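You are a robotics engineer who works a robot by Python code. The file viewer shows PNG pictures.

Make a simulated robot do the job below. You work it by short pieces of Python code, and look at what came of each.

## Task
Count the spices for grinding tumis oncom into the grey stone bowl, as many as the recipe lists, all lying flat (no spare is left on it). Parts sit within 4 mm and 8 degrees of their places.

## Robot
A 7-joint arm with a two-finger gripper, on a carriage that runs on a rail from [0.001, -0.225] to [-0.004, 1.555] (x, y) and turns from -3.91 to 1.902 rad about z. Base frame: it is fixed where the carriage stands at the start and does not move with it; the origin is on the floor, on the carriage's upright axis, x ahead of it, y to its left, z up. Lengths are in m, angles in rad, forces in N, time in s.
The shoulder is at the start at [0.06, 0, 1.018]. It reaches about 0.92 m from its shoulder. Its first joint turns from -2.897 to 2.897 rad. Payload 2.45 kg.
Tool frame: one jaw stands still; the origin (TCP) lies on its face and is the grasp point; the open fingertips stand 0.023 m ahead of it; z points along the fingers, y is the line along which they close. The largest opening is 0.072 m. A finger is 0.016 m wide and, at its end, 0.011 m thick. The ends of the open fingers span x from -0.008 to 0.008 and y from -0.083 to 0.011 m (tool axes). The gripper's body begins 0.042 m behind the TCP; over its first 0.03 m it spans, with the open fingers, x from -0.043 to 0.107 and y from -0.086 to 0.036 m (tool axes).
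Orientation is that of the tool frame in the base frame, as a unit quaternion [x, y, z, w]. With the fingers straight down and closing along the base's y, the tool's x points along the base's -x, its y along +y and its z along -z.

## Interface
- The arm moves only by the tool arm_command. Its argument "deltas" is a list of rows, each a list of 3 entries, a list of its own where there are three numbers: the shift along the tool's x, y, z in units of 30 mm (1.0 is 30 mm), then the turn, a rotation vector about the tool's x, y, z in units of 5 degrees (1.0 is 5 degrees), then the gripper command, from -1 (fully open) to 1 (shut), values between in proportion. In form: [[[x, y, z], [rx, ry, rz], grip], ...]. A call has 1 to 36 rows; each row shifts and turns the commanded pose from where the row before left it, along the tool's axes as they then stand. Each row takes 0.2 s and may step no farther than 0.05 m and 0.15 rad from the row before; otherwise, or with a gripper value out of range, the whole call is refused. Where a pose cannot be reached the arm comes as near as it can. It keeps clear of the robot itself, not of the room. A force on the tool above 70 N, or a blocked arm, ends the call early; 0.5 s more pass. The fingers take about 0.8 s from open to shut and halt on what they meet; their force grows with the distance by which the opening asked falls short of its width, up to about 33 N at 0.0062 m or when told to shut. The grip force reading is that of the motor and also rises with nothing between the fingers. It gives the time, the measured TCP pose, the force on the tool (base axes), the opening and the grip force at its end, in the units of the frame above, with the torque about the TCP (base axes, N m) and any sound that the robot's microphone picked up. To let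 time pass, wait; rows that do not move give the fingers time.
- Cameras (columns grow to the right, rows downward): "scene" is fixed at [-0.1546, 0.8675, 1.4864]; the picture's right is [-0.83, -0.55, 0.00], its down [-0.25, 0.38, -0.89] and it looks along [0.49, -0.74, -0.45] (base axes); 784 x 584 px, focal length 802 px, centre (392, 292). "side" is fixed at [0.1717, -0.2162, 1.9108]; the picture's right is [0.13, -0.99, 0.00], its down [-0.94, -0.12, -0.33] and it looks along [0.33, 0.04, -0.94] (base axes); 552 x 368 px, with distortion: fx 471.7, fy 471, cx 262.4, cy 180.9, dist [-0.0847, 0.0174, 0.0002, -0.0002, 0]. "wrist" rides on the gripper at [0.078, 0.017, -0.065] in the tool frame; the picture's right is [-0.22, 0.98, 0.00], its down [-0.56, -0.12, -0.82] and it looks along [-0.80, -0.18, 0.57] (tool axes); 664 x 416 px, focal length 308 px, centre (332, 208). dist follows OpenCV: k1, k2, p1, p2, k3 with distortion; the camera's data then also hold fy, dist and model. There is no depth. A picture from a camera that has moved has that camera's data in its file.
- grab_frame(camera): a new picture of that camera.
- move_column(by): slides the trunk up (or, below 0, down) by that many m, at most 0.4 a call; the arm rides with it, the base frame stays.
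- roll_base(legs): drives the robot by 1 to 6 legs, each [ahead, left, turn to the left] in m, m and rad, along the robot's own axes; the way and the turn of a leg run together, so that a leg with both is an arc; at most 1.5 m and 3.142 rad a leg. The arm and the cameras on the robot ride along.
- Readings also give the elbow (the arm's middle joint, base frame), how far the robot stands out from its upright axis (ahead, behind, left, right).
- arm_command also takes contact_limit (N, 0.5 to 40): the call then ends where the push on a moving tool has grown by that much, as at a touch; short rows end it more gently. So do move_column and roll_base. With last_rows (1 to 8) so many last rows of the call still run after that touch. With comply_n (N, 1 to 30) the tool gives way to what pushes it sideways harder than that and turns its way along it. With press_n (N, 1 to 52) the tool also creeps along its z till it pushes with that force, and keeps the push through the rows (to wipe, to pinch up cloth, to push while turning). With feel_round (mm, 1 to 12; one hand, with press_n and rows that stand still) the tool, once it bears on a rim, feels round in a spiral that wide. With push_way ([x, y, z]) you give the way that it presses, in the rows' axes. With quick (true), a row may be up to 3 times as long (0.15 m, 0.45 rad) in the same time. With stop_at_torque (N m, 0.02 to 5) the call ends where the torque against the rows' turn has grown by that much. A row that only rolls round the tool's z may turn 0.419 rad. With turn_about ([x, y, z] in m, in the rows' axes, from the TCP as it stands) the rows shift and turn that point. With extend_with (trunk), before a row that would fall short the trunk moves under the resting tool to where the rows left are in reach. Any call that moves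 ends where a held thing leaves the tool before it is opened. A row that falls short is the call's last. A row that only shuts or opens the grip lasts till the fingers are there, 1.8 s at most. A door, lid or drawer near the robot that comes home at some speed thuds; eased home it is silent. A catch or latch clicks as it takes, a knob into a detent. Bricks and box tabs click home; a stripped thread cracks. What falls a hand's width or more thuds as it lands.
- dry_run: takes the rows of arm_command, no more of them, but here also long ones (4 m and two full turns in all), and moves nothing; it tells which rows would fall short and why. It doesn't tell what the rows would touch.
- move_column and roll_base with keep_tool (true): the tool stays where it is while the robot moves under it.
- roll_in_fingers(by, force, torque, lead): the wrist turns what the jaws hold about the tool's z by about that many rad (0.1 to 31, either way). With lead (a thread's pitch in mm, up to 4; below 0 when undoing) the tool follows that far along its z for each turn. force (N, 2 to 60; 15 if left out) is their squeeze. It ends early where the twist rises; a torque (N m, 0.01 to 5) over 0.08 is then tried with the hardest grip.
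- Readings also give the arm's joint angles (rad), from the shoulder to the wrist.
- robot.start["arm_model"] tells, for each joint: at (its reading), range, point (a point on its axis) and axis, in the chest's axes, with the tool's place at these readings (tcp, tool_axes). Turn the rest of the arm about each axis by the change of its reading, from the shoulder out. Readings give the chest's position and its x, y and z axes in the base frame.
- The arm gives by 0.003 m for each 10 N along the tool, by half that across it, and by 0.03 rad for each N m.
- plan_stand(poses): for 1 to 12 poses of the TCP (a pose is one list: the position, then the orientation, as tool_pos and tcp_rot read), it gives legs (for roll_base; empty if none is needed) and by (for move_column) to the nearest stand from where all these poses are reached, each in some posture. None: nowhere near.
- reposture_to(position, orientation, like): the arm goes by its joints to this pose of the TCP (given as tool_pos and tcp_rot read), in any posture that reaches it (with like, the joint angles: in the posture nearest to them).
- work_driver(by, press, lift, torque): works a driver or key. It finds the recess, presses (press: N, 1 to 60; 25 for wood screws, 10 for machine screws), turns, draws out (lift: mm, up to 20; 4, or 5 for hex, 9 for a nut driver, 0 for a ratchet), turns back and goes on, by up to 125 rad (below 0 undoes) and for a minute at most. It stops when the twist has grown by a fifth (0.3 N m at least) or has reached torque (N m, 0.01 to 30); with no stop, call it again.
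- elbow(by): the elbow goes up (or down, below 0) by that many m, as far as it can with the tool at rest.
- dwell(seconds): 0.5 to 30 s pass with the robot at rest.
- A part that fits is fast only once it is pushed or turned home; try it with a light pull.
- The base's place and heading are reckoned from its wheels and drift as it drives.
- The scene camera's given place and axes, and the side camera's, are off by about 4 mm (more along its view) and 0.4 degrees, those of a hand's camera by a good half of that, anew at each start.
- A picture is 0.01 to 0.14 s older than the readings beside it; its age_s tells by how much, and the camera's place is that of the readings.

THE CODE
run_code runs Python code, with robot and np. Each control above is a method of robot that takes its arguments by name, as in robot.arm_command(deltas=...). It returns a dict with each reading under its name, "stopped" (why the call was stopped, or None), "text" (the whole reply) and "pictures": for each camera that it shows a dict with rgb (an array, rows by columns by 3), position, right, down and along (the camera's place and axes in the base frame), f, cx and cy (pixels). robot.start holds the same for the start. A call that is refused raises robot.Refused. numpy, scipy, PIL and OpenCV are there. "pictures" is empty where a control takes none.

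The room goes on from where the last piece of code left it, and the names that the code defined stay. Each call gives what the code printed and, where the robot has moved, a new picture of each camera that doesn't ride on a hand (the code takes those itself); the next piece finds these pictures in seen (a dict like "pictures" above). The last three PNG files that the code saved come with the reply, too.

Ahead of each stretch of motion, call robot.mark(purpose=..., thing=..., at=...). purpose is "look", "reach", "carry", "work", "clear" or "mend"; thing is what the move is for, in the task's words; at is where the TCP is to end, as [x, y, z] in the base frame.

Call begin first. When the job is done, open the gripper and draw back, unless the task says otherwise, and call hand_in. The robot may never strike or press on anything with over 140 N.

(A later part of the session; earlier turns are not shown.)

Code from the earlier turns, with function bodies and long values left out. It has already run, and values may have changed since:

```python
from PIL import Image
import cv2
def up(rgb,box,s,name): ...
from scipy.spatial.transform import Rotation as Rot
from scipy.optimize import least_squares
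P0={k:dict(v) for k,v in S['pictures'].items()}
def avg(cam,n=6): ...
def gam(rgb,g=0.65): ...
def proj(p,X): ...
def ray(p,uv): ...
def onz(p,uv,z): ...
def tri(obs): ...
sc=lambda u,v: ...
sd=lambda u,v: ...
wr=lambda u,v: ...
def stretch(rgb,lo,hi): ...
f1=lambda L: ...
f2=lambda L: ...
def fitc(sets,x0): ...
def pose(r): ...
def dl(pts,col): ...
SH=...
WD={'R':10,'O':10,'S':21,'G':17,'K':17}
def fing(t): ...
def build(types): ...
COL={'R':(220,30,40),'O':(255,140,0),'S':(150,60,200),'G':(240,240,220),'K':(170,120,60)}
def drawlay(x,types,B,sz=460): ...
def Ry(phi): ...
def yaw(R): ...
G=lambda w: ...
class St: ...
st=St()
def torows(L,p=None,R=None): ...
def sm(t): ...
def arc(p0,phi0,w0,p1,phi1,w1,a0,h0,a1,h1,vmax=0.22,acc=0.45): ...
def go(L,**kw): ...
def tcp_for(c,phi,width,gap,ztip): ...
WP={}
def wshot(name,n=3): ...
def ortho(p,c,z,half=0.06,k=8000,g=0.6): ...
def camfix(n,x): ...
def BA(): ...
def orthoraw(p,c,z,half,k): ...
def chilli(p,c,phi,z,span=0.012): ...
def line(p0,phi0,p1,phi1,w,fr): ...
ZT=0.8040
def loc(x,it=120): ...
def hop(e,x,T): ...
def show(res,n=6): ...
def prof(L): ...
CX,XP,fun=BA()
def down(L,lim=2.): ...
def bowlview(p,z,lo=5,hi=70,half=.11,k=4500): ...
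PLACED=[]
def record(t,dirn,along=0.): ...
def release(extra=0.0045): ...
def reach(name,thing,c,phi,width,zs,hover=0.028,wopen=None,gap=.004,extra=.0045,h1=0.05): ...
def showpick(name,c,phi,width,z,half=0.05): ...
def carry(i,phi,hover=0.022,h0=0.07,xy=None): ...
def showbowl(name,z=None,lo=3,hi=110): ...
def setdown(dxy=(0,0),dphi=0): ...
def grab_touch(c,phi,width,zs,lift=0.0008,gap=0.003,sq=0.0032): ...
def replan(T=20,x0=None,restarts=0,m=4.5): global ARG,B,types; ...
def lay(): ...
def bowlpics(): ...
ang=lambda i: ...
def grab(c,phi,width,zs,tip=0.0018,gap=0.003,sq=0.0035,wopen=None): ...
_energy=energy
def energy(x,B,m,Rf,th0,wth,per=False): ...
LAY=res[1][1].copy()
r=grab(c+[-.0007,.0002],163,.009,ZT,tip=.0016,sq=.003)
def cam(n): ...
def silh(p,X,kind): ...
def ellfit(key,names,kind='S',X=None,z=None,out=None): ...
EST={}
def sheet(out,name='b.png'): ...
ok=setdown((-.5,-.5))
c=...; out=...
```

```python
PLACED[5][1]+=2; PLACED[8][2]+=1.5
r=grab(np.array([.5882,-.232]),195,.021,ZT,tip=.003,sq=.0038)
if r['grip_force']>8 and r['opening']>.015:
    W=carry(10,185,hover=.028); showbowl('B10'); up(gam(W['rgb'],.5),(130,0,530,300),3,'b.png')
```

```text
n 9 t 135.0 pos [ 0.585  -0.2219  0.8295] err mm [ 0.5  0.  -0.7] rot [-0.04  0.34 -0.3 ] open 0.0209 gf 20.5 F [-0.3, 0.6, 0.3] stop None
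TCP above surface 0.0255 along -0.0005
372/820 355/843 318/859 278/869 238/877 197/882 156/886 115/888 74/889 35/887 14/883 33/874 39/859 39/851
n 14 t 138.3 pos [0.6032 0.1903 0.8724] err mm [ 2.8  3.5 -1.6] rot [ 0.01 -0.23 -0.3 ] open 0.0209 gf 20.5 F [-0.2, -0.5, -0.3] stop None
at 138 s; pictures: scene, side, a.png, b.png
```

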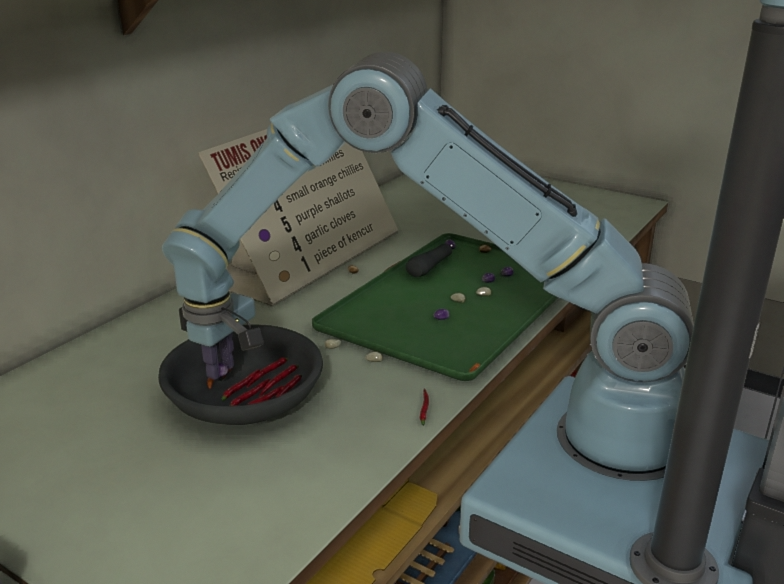

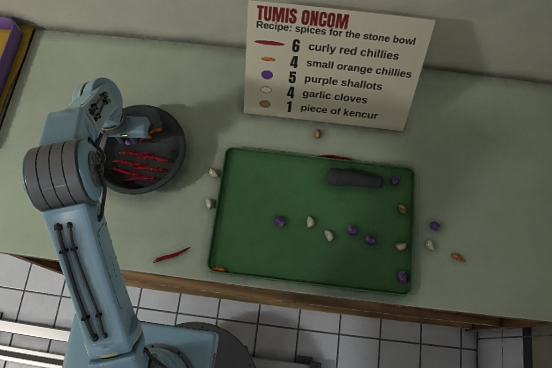

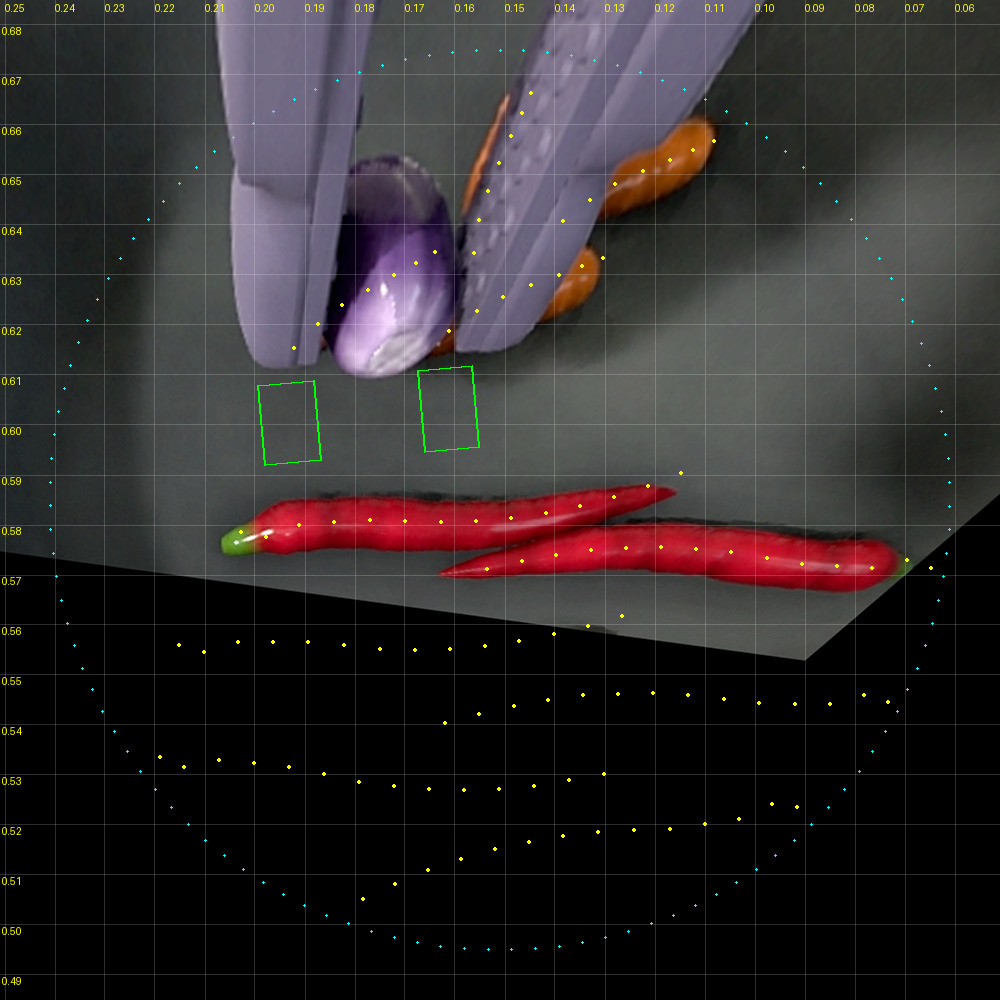

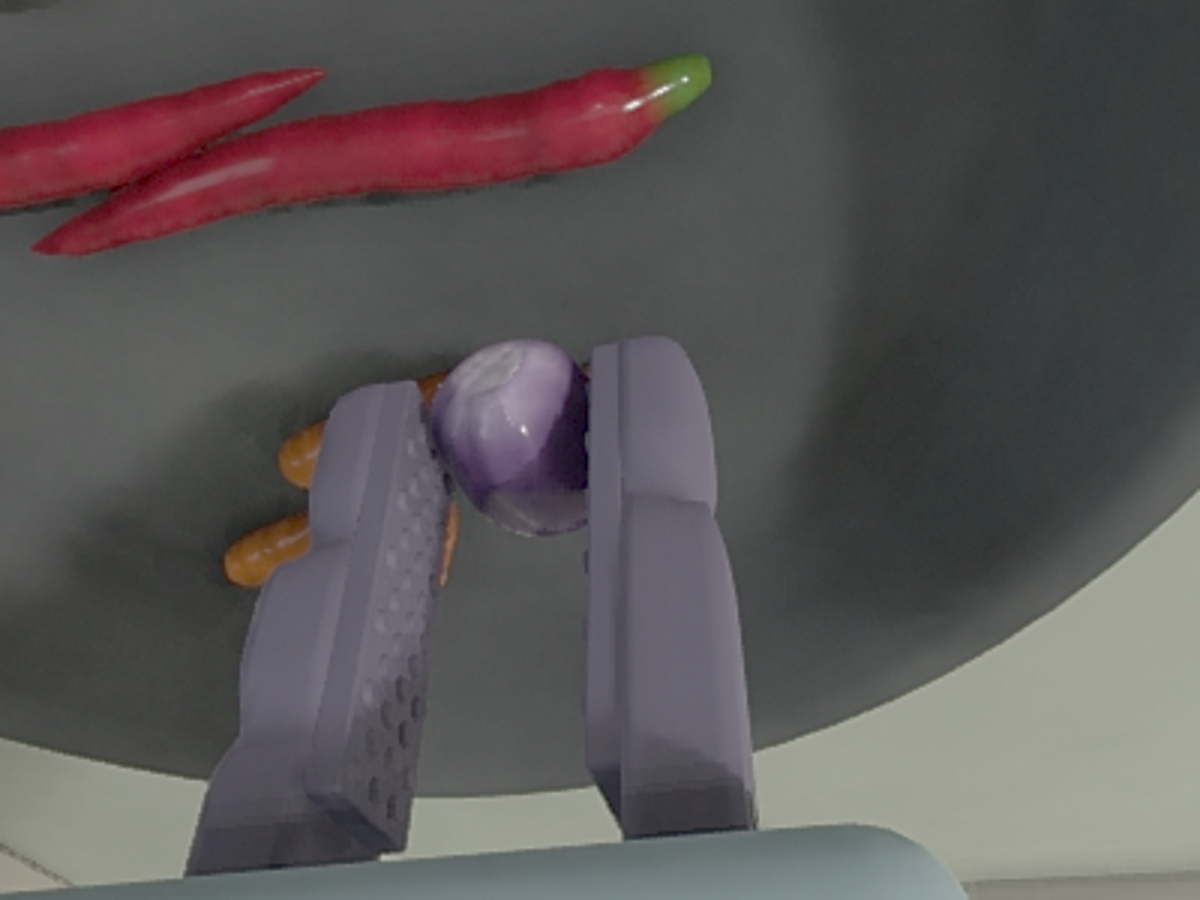

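```python
im=Image.new('RGB',(1440,960))
for j,n in enumerate(('0','O4h','O2h')):
    for i,z in enumerate((ZT,ZT+.009)): im.paste(ortho(camfix(n,CX),(.36,-.515),z,.04,6000,.5),(480*j,480*i))
im.save('a.png')
up(gam(WP['O4h']['rgb'],.5),(0,0,400,260),3,'b.png')
```

```text
at 138 s; pictures: a.png, b.png
```

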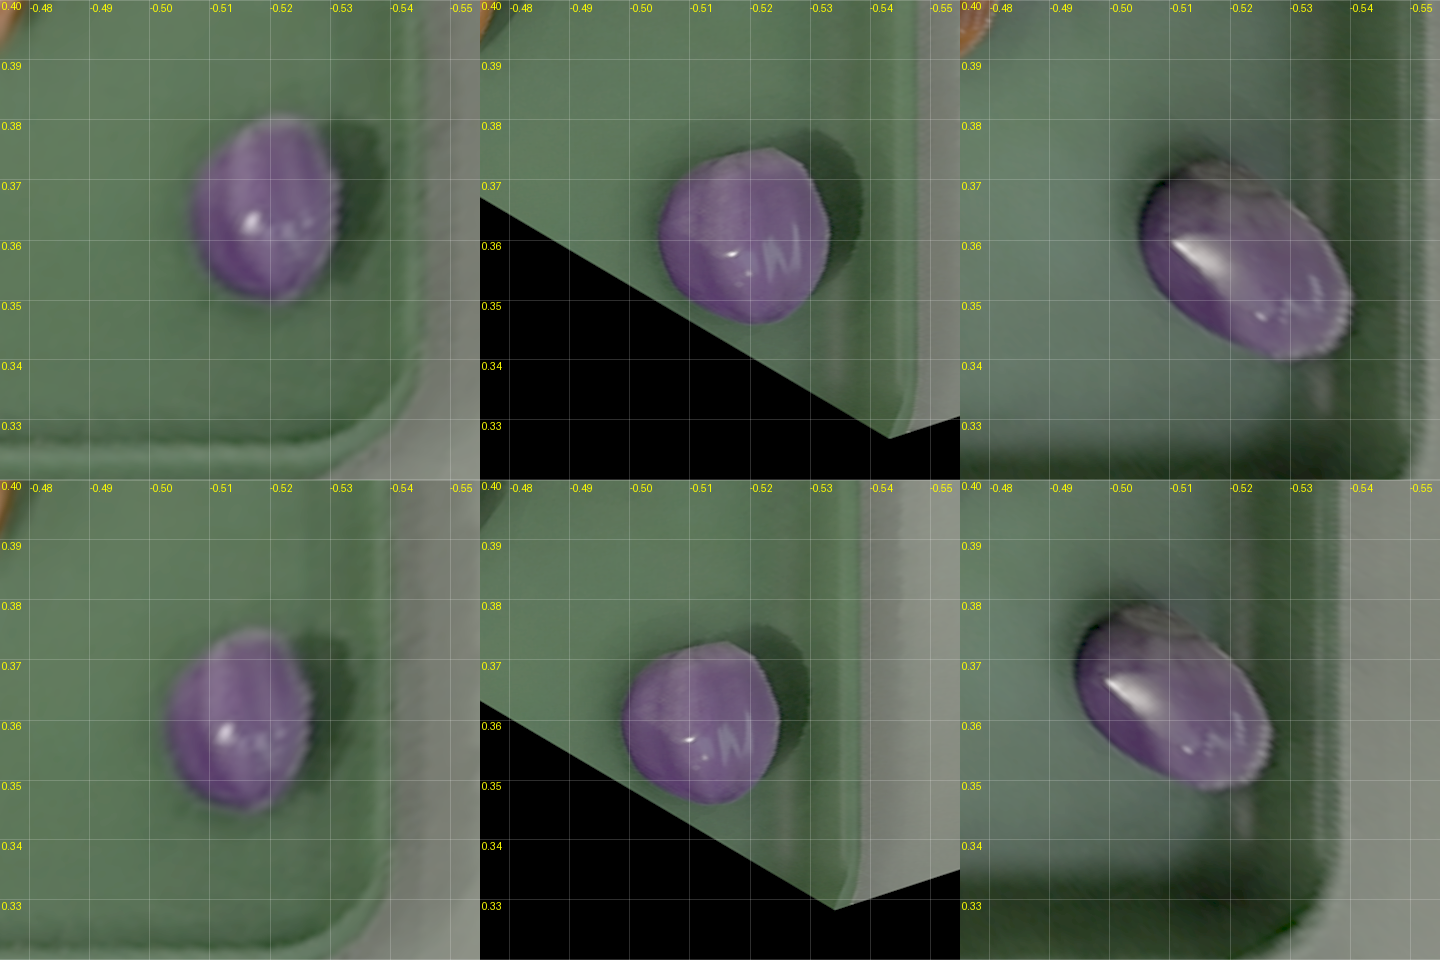

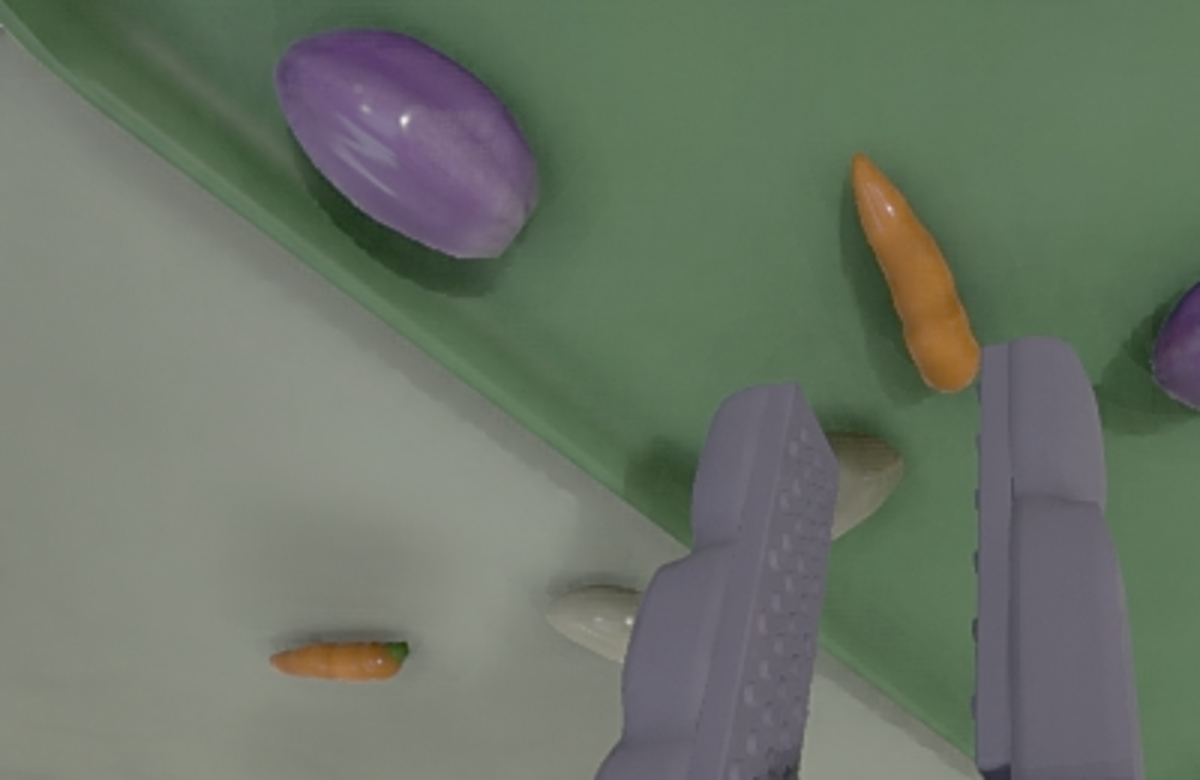

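```python
ok=setdown((-.7,0))
record('S',1,st.along); W=wshot('B10d'); up(gam(W['rgb'],.5),(130,0,530,300),3,'b.png')
SH['T']=[(0,-3,10.3),(0,3,10.3)]; WD['T']=26; WD['S']=21; COL['T']=(120,40,170)
types='R'*6+'O'*4+'STSSS'+'G'*4+'K'
def energy(x,B,m,Rf,th0,wth,per=False):
    own,isf=B[1],B[2]; al=np.array([{'R':10,'O':-1.,'S':3.,'T':2.,'G':1.5,'K':2.}[t] for t in types]); al[:len(PLACED)]=20
    return _energy(x,B,m,Rf+np.where(isf,np.where(own<len(PLACED),20,1),al[own])-1,th0,wth,per)
res=replan(60,restarts=200,m=4.5); show(res)
```

```text
n 12 t 140.8 pos [0.5991 0.1857 0.8463] err mm [0.6 0.2 5.2] rot [ 0.01 -0.23 -0.3 ] open 0.0209 gf 20.2 F [-0.4, -0.5, 0.1] stop stopped in row 9: the force on the tool changed by as much as was asked; the commanded pose now lies on the row's line, as far along as the tool got
touch height vs expected (mm) -0.2 moment [0.01, -0.05, 0.0]
placed 11 S [15.5 24. ] 185
51 [1.8 3.7]
58 [1.8 3.1]
58 [1.8 3.1]
62 [0.8 3.3]
63 [1.9 3.4]
74 [0.9 2.9]
at 141 s; pictures: scene, side, b.png, a.png
```

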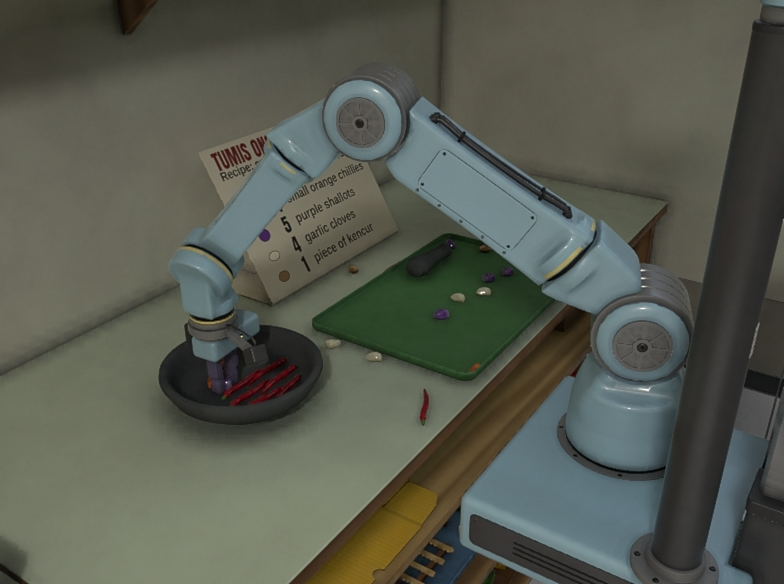

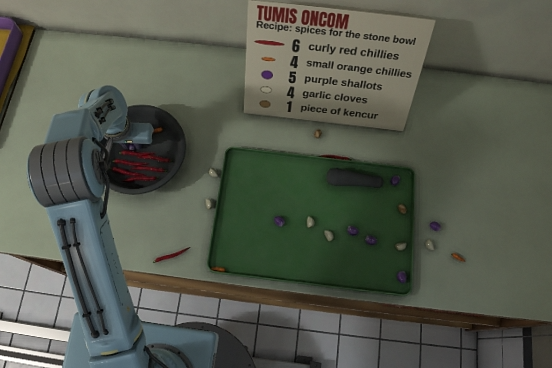

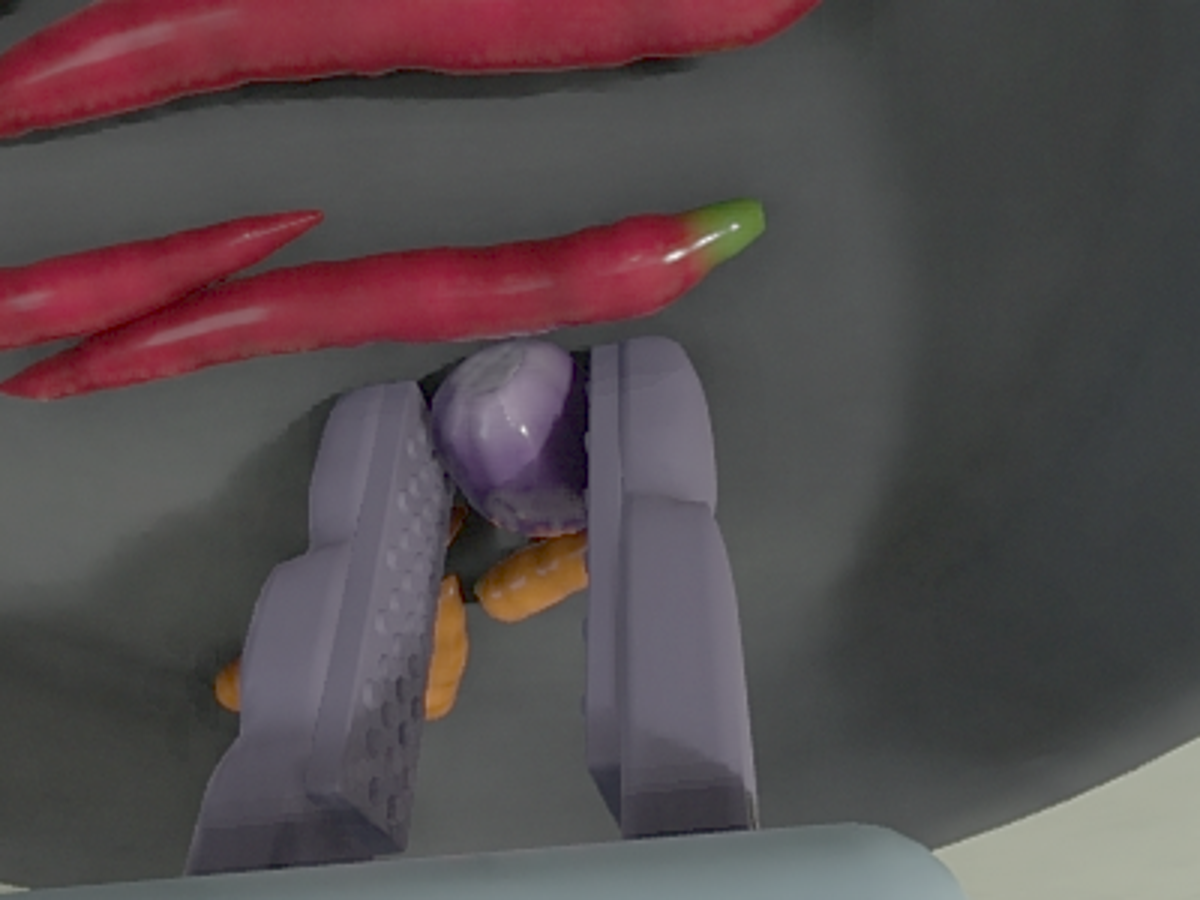

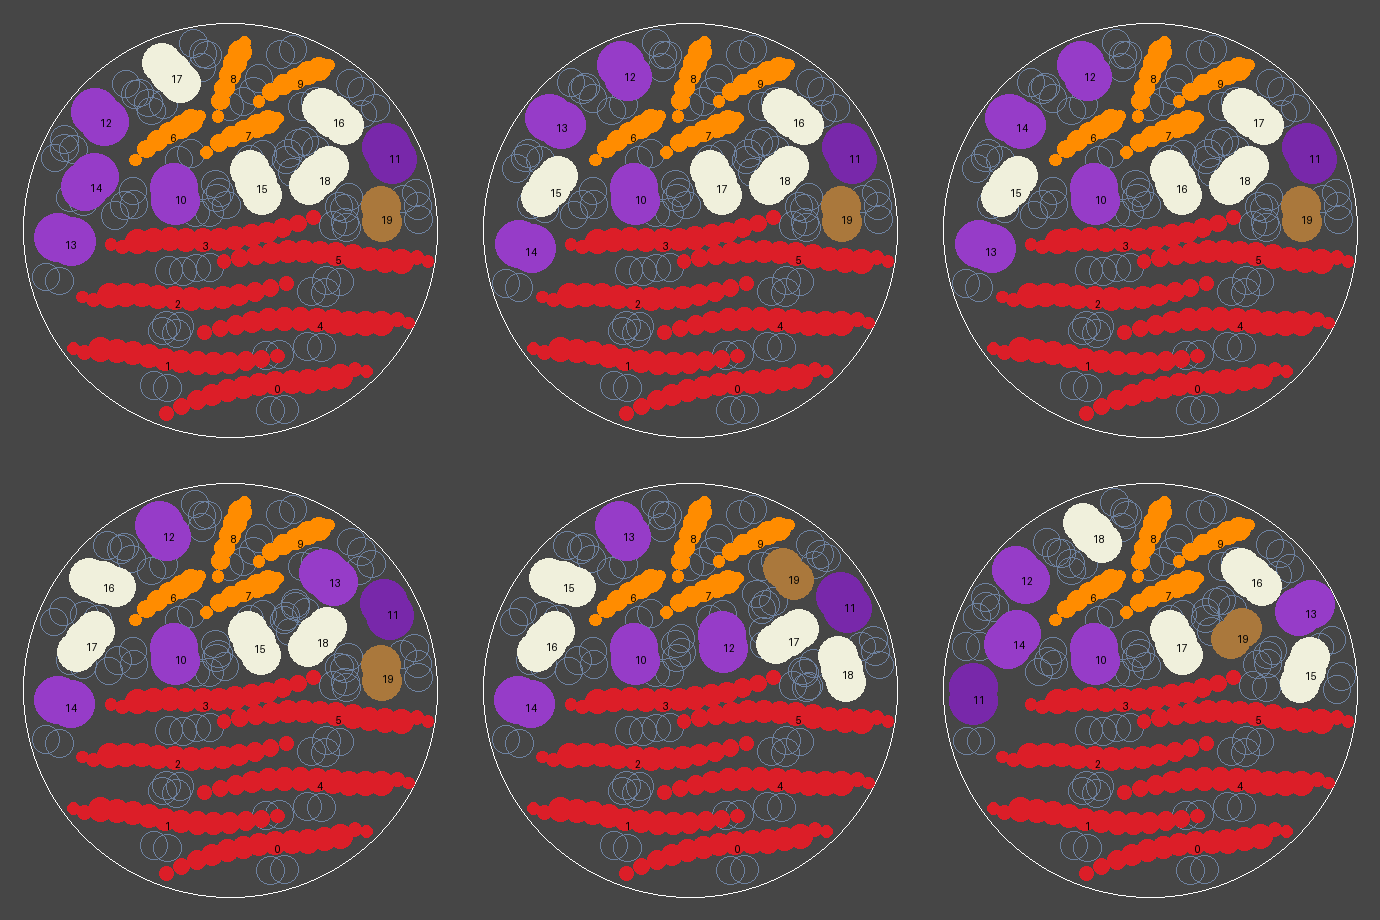

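```python
LAY=res[1][1].copy(); lay()
W=reach('S6h','purple shallot',np.array([.3601,-.5125]),92,.026,ZT,hover=.04,wopen=.036)
out=[]; c,d_,wd=ellfit('S6',['sideB','sceneB','0','O2h','O4h','S6h'],out=out,z=ZT+.008); print(c); showpick('S6h',c,92,.026,ZT+.008); bowlpics()
```

```text
[(11, 'T', 33.3, -69.3, 296), (12, 'S', 69.2, 28.5, 212), (13, 'S', 47.1, 58.4, 59), (14, 'S', -7.1, 71.6, 252), (15, 'G', 18.9, 61.1, 141), (16, 'G', 49.3, -44.7, 52), (17, 'G', 20.6, -11.4, 26), (18, 'G', 23.9, -38.6, 314), (19, 'K', 6.9, -65.9, 2)]
38/839 28/864 12/873 54/878 96/881 138/884 180/886 221/887 259/887 296/888 332/888 368/887 405/886 445/885 487/884 529/881 571/878 613/874 651/868 679/861 694/852 695/843
n 3 t 142.0 pos [0.6007 0.1875 0.8485] err mm [ 2.3 -0.   0.2] rot [ 0.01 -0.23 -0.3 ] open 0.0257 gf 0.1 F [0.0, -0.6, -0.5] stop None
n 22 t 146.9 pos [ 0.3744 -0.5112  0.8655] err mm [-2.2  1.5 -1. ] rot [-0.08 -0.08 -0.06] open 0.0356 gf 0.0 F [-0.1, -0.4, 0.3] stop None
S6 ['sideB', 'sceneB', '0', 'O2h', 'O4h', 'S6h'] c [ 0.3602 -0.5137  0.8112] size [26.3 22.  18.1] dir 14 cost 6.1
[ 0.3598354  -0.51461505]
at 147 s; pictures: scene, side, c.png, a.png, b.png
```

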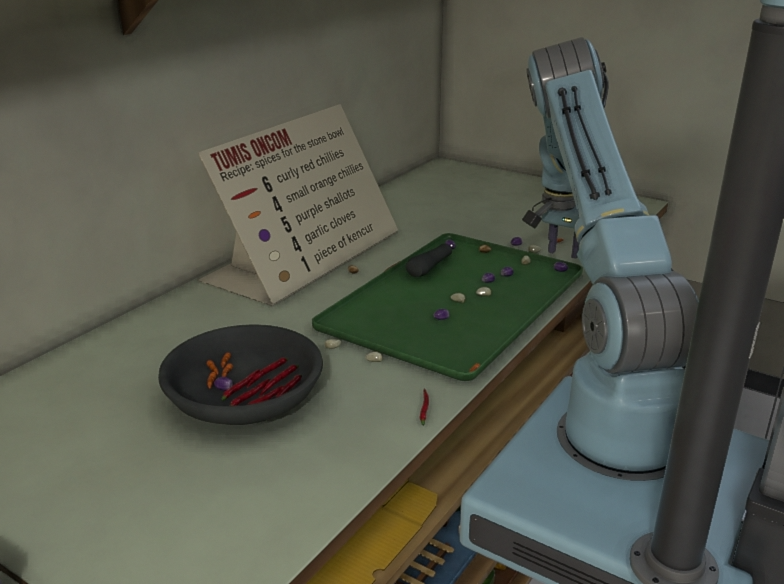

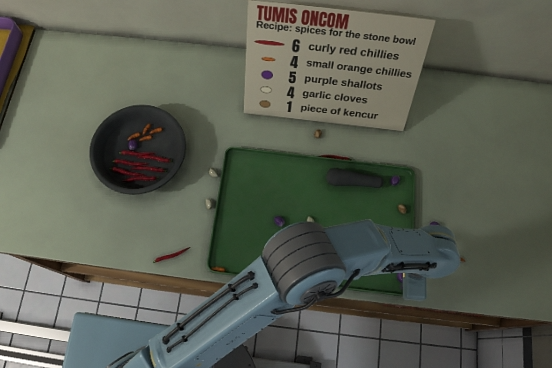

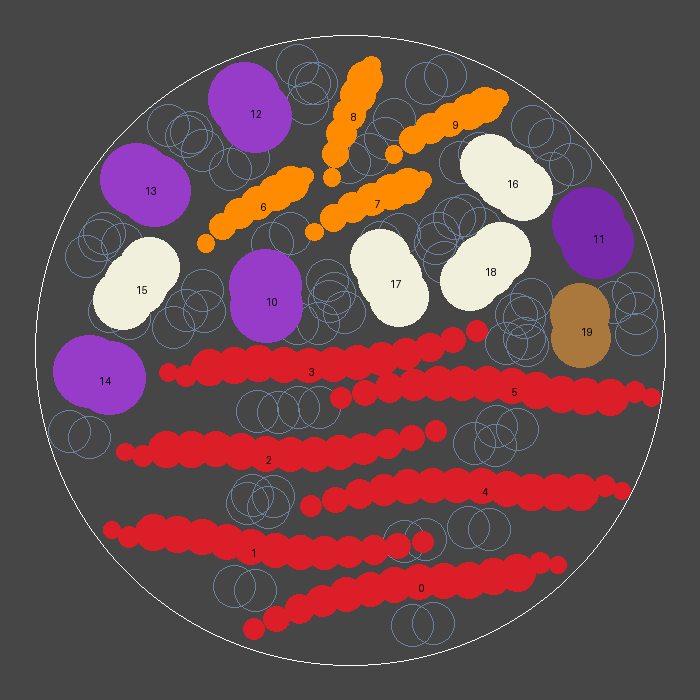

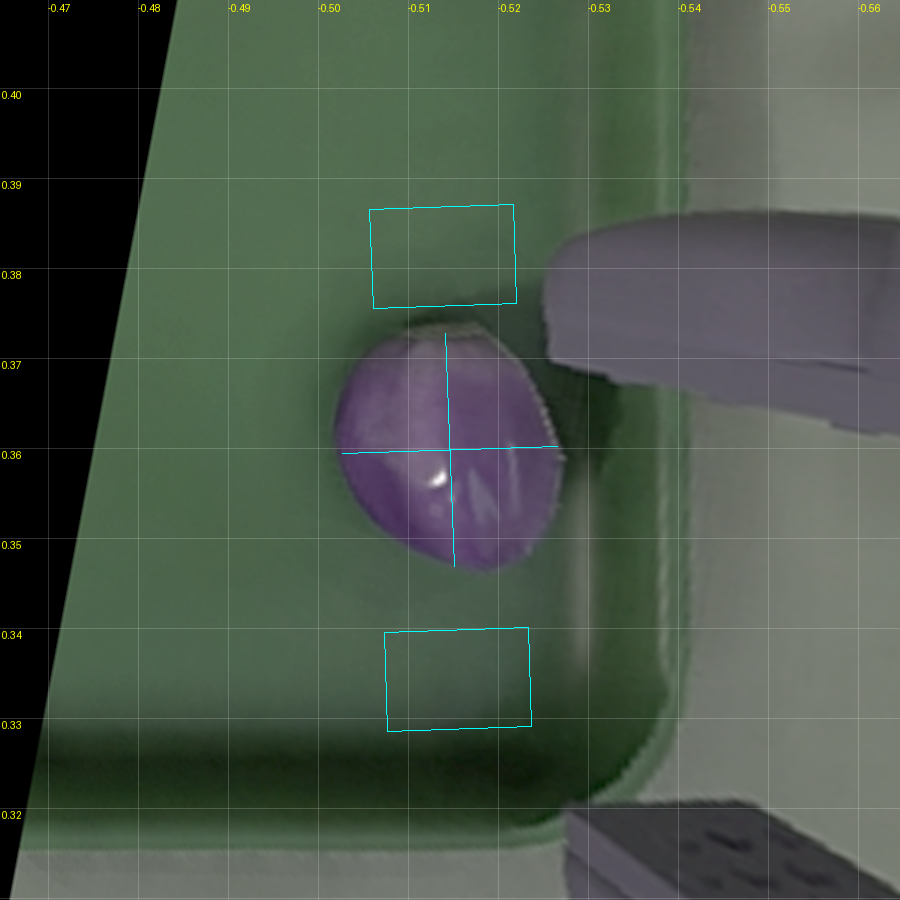

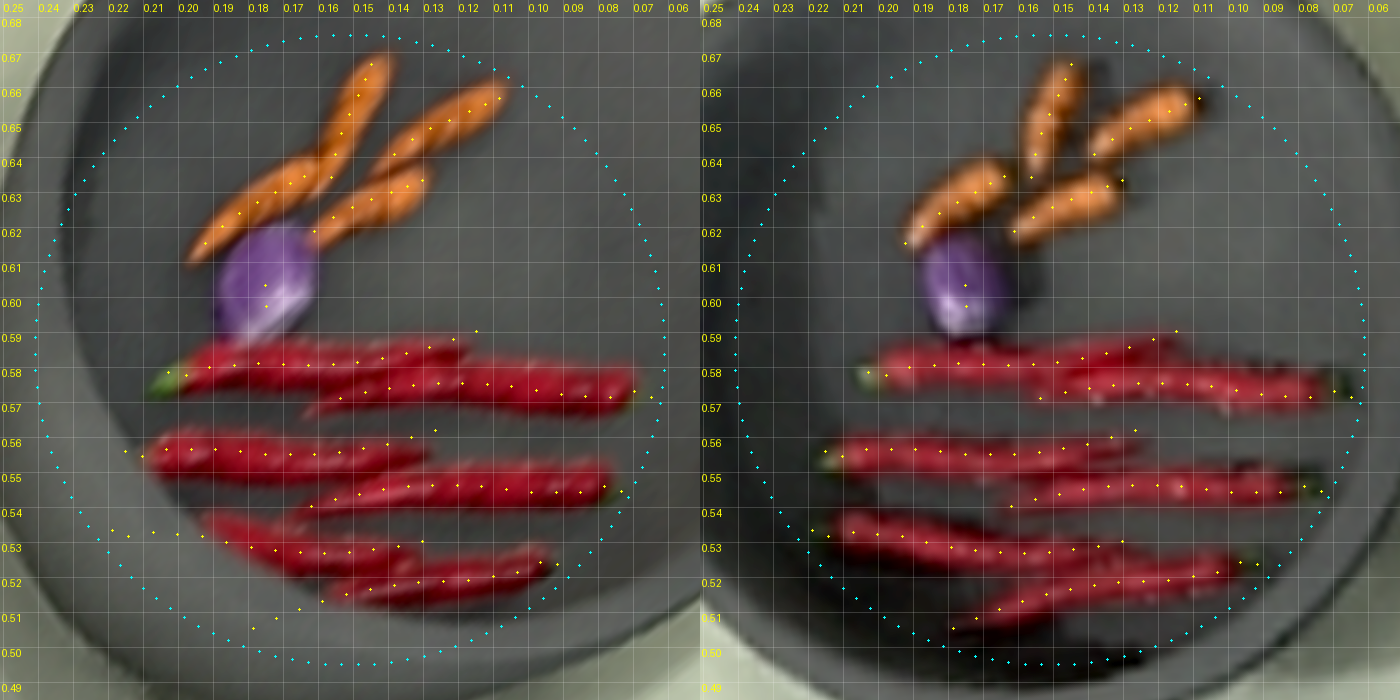

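```python
r=grab(np.array([.3602,-.515]),96,.0265,ZT,tip=.0035,sq=.0038,wopen=.0355)
W=wshot('S6g'); up(gam(W['rgb'],.5),(130,0,530,300),3,'b.png')
if r['grip_force']>8 and r['opening']>.02:
    W=carry(11,ang(11)-180,hover=.028); showbowl('B11'); up(gam(W['rgb'],.5),(130,0,530,300),3,'c.png')
```

```text
n 9 t 148.9 pos [ 0.3739 -0.5134  0.8313] err mm [-0.4  1.2  0.3] rot [ 0.09 -0.08 -0.09] open 0.0259 gf 17.7 F [0.3, 0.1, -0.8] stop None
TCP above surface 0.0273 along -0.0002
697/822 674/842 634/855 592/864 550/870 508/876 466/880 423/883 381/886 339/888 297/890 256/890 215/890 174/889 136/887 103/883 83/876 78/861 78/852
n 19 t 153.1 pos [0.6319 0.0886 0.8757] err mm [ 2.2  1.8 -0.1] rot [-0.1   0.06 -0.38] open 0.0259 gf 17.6 F [-0.2, 0.8, 0.1] stop None
at 153 s; pictures: scene, side, b.png, a.png, c.png
```

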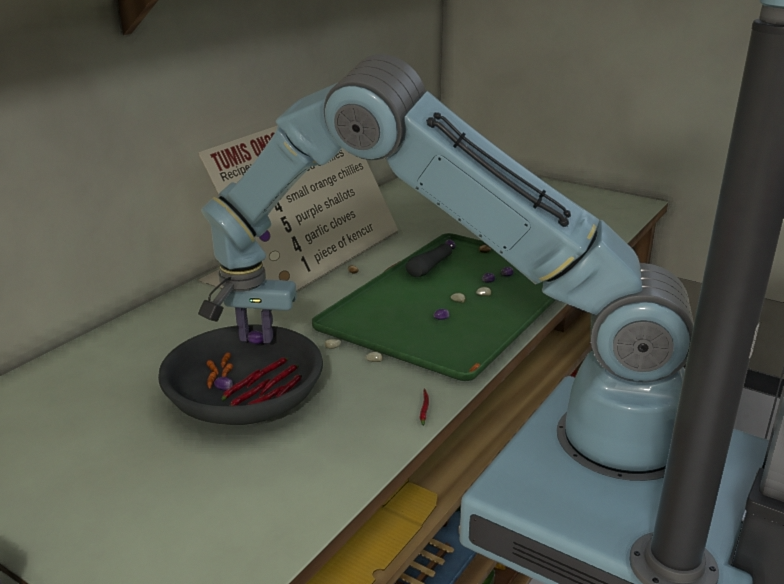

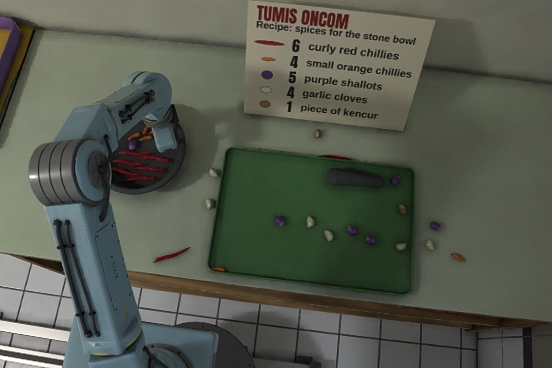

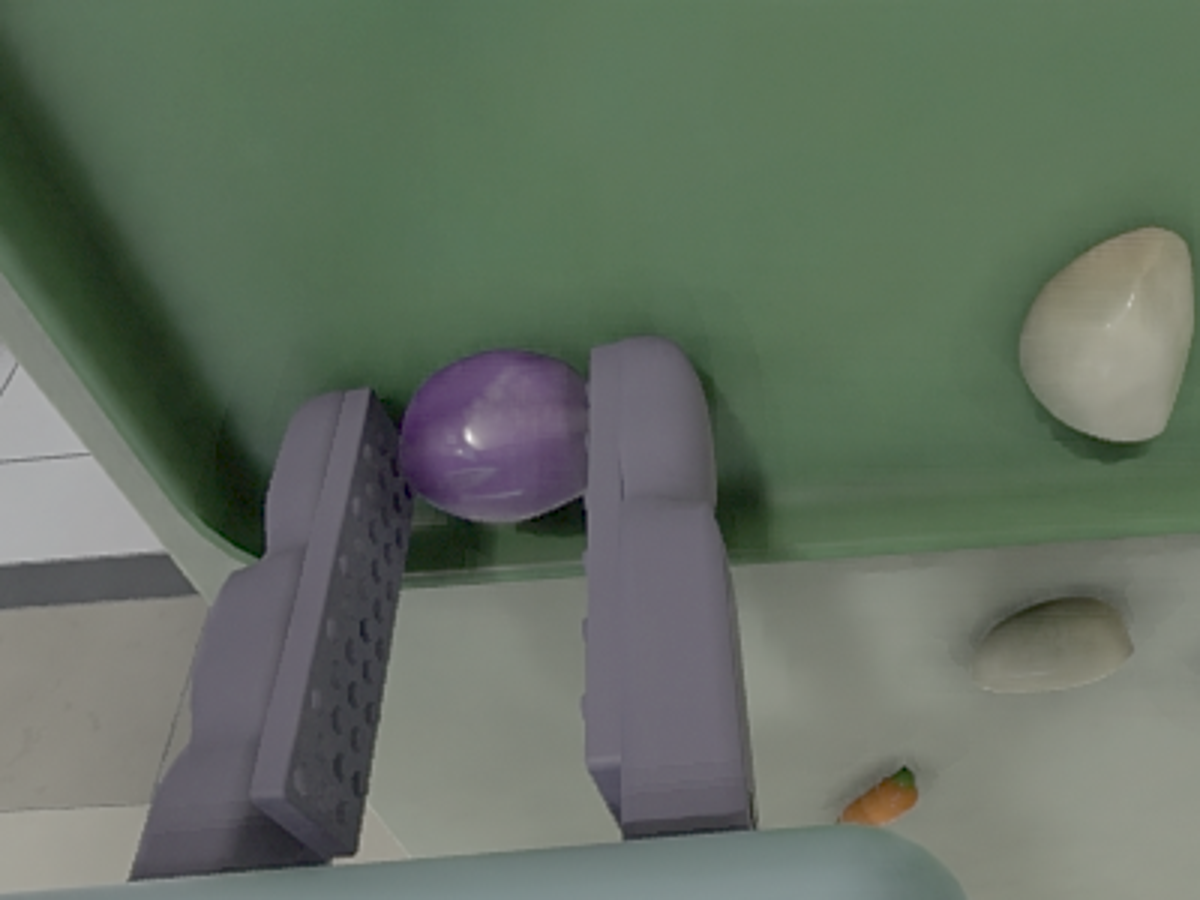

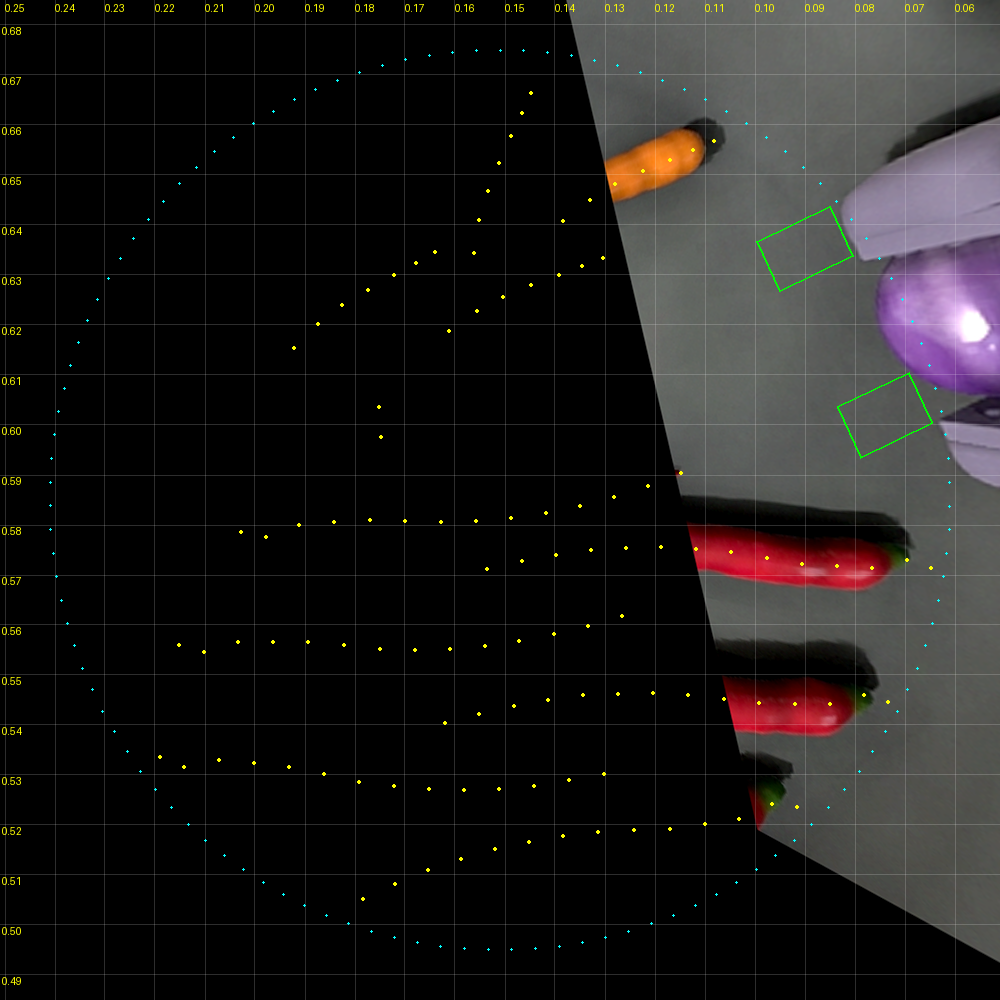

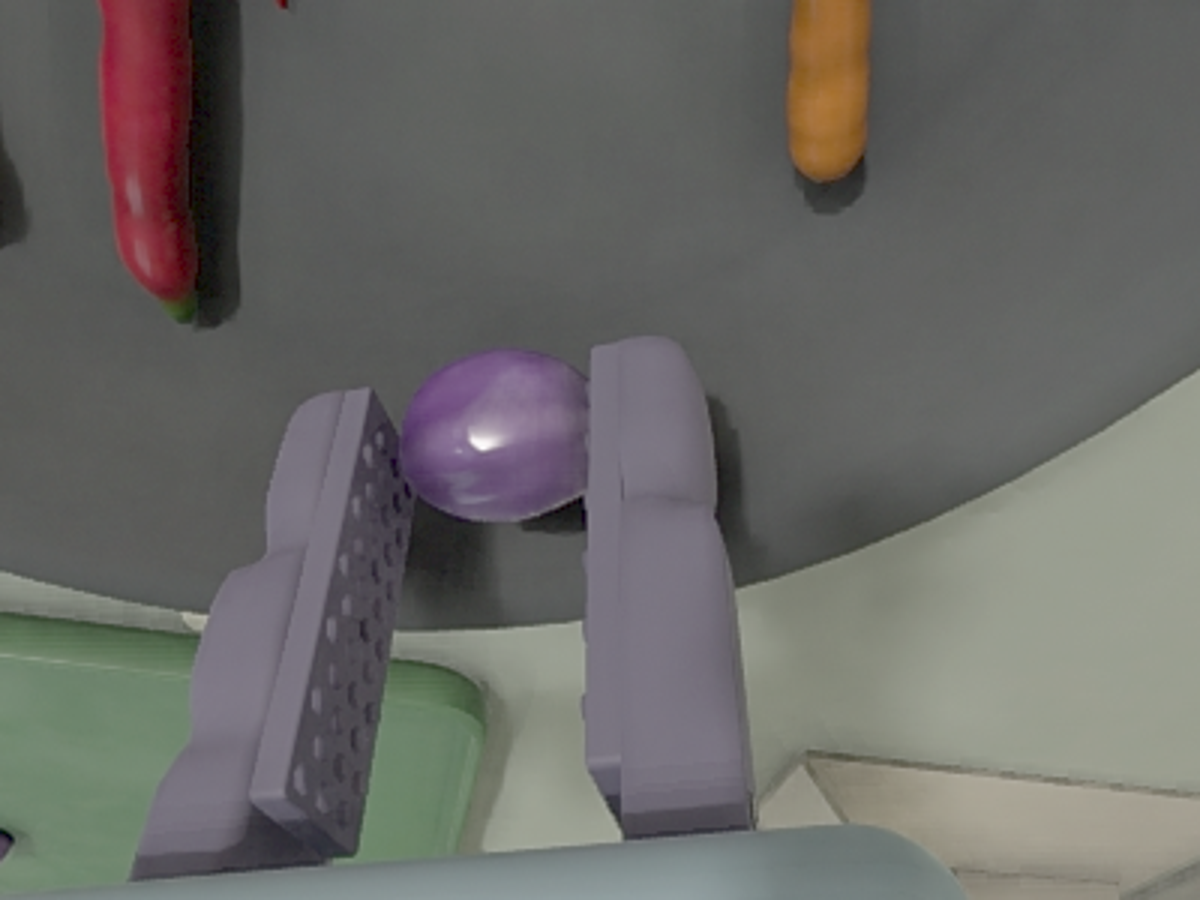

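```python
ok=setdown((0,.5))
if ok:
    record('T',1,st.along); wshot('B11d')
    W=reach('S2h','purple shallot',EST['S2'][0],48,.021,ZT,hover=.04)
    c,d_,wd=ellfit('S2',['sideB','sceneB','0','R5h','R4h','S2h'],z=ZT+.008); print(c); showpick('S2h',c,d_,.021,ZT+.008); bowlpics()
```

```text
n 12 t 155.4 pos [0.6301 0.0887 0.8476] err mm [1.2 1.9 4.7] rot [-0.13  0.22 -0.38] open 0.0259 gf 17.8 F [0.1, 1.1, -0.4] stop stopped in row 9: the force on the tool changed by as much as was asked; the commanded pose now lies on the row's line, as far along as the tool got
touch height vs expected (mm) -0.7 moment [0.0, -0.01, -0.03]
placed 12 T [ 33.2 -68.2] 115
78/840 81/867 107/880 139/885 166/887 190/888 213/888 236/888 261/887 287/885 320/881 356/874 381/864 394/852 394/843
n 3 t 156.6 pos [0.6319 0.0879 0.8497] err mm [1.2 0.2 0.1] rot [-0.13  0.22 -0.38] open 0.0309 gf 0.0 F [0.0, 0.5, -0.2] stop None
n 15 t 160.0 pos [ 0.4669 -0.2236  0.8684] err mm [0.5 1.7 1.9] rot [ 0.06  0.15 -0.35] open 0.0359 gf 0.2 F [0.2, 0.2, -0.9] stop None
S2 ['sideB', 'sceneB', '0', 'R5h', 'R4h', 'S2h'] c [ 0.4581 -0.215   0.8102] size [27.6 21.1 18.5] dir 55 cost 5.6
[ 0.45996659 -0.21505687]
at 160 s; pictures: scene, side, a.png, b.png
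```

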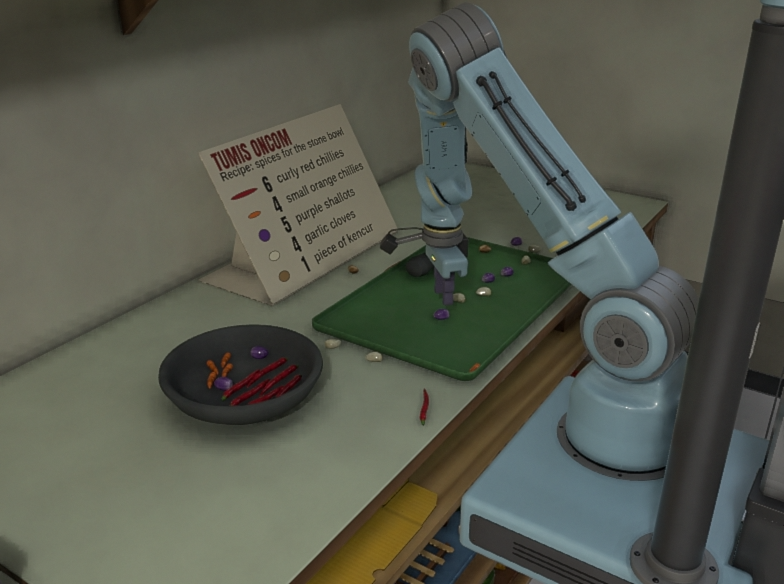

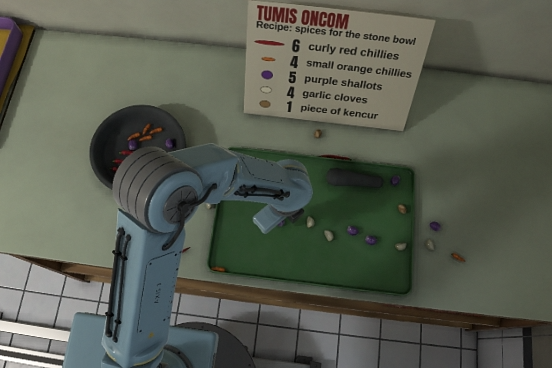

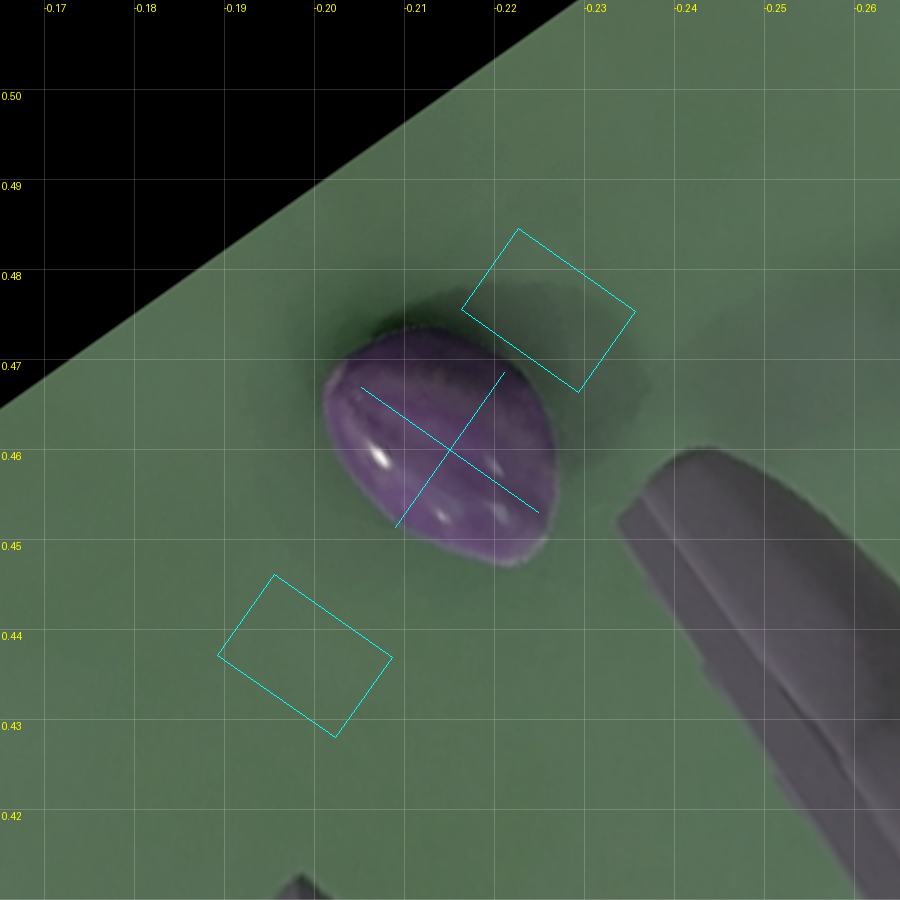

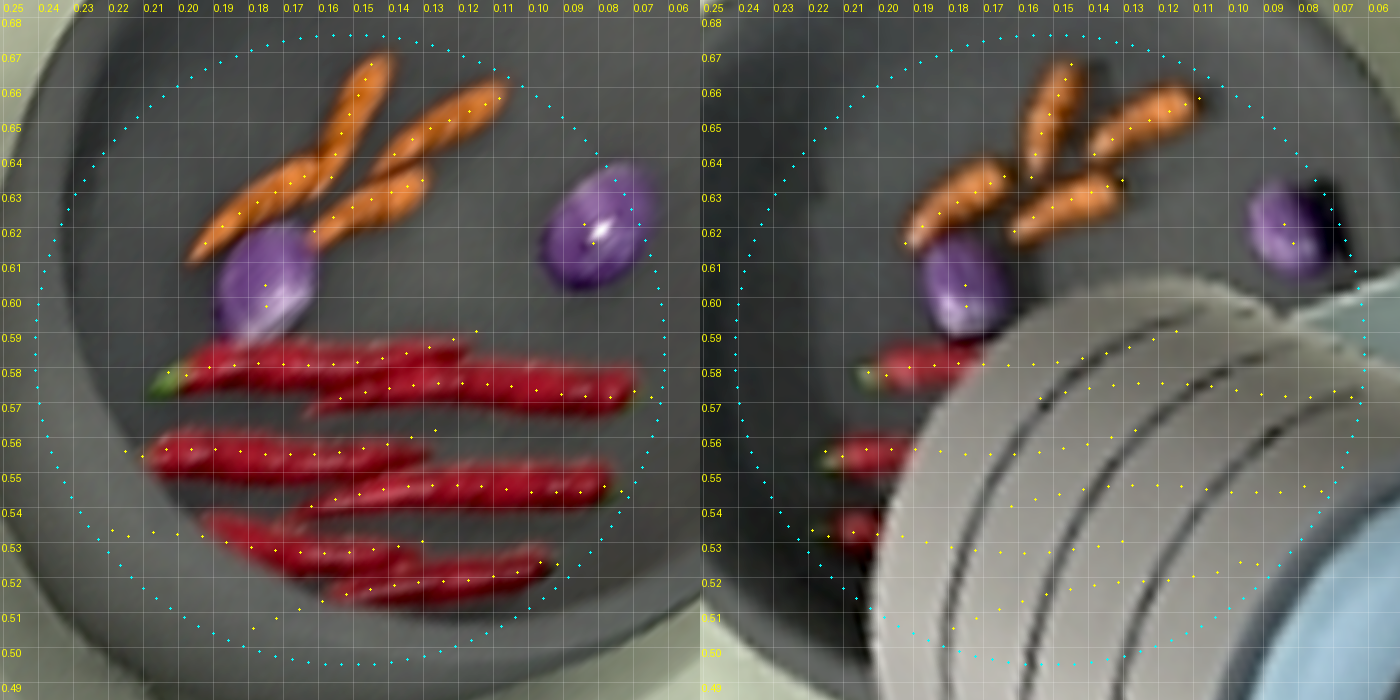

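```python
r=grab(np.array([.4607,-.2144]),49,.021,ZT,tip=.003,sq=.0035)
if r['grip_force']>8 and r['opening']>.015:
    W=carry(12,32,hover=.028); print(st.r['joint angles']); showbowl('B12'); up(gam(W['rgb'],.5),(130,0,530,300),3,'b.png')
```

```text
n 9 t 162.1 pos [ 0.4681 -0.2215  0.8304] err mm [0.  1.1 1.3] rot [ 0.11  0.3  -0.33] open 0.0208 gf 19.2 F [-1.0, -1.1, 2.2] stop None
TCP above surface 0.0264 along 0.0004
391/820 370/843 331/859 290/869 249/877 208/882 167/886 127/888 91/889 64/888 59/884 71/876 76/861 76/851
n 14 t 165.5 pos [0.662  0.1699 0.8786] err mm [3.  0.5 3.7] rot [ 0.25 -0.05 -0.2 ] open 0.0208 gf 19.3 F [0.1, 0.6, -0.4] stop None
[-0.651, 1.049, -0.738, 1.316, 0.396, 1.241, 2.047]
at 165 s; pictures: scene, side, a.png, b.png
```

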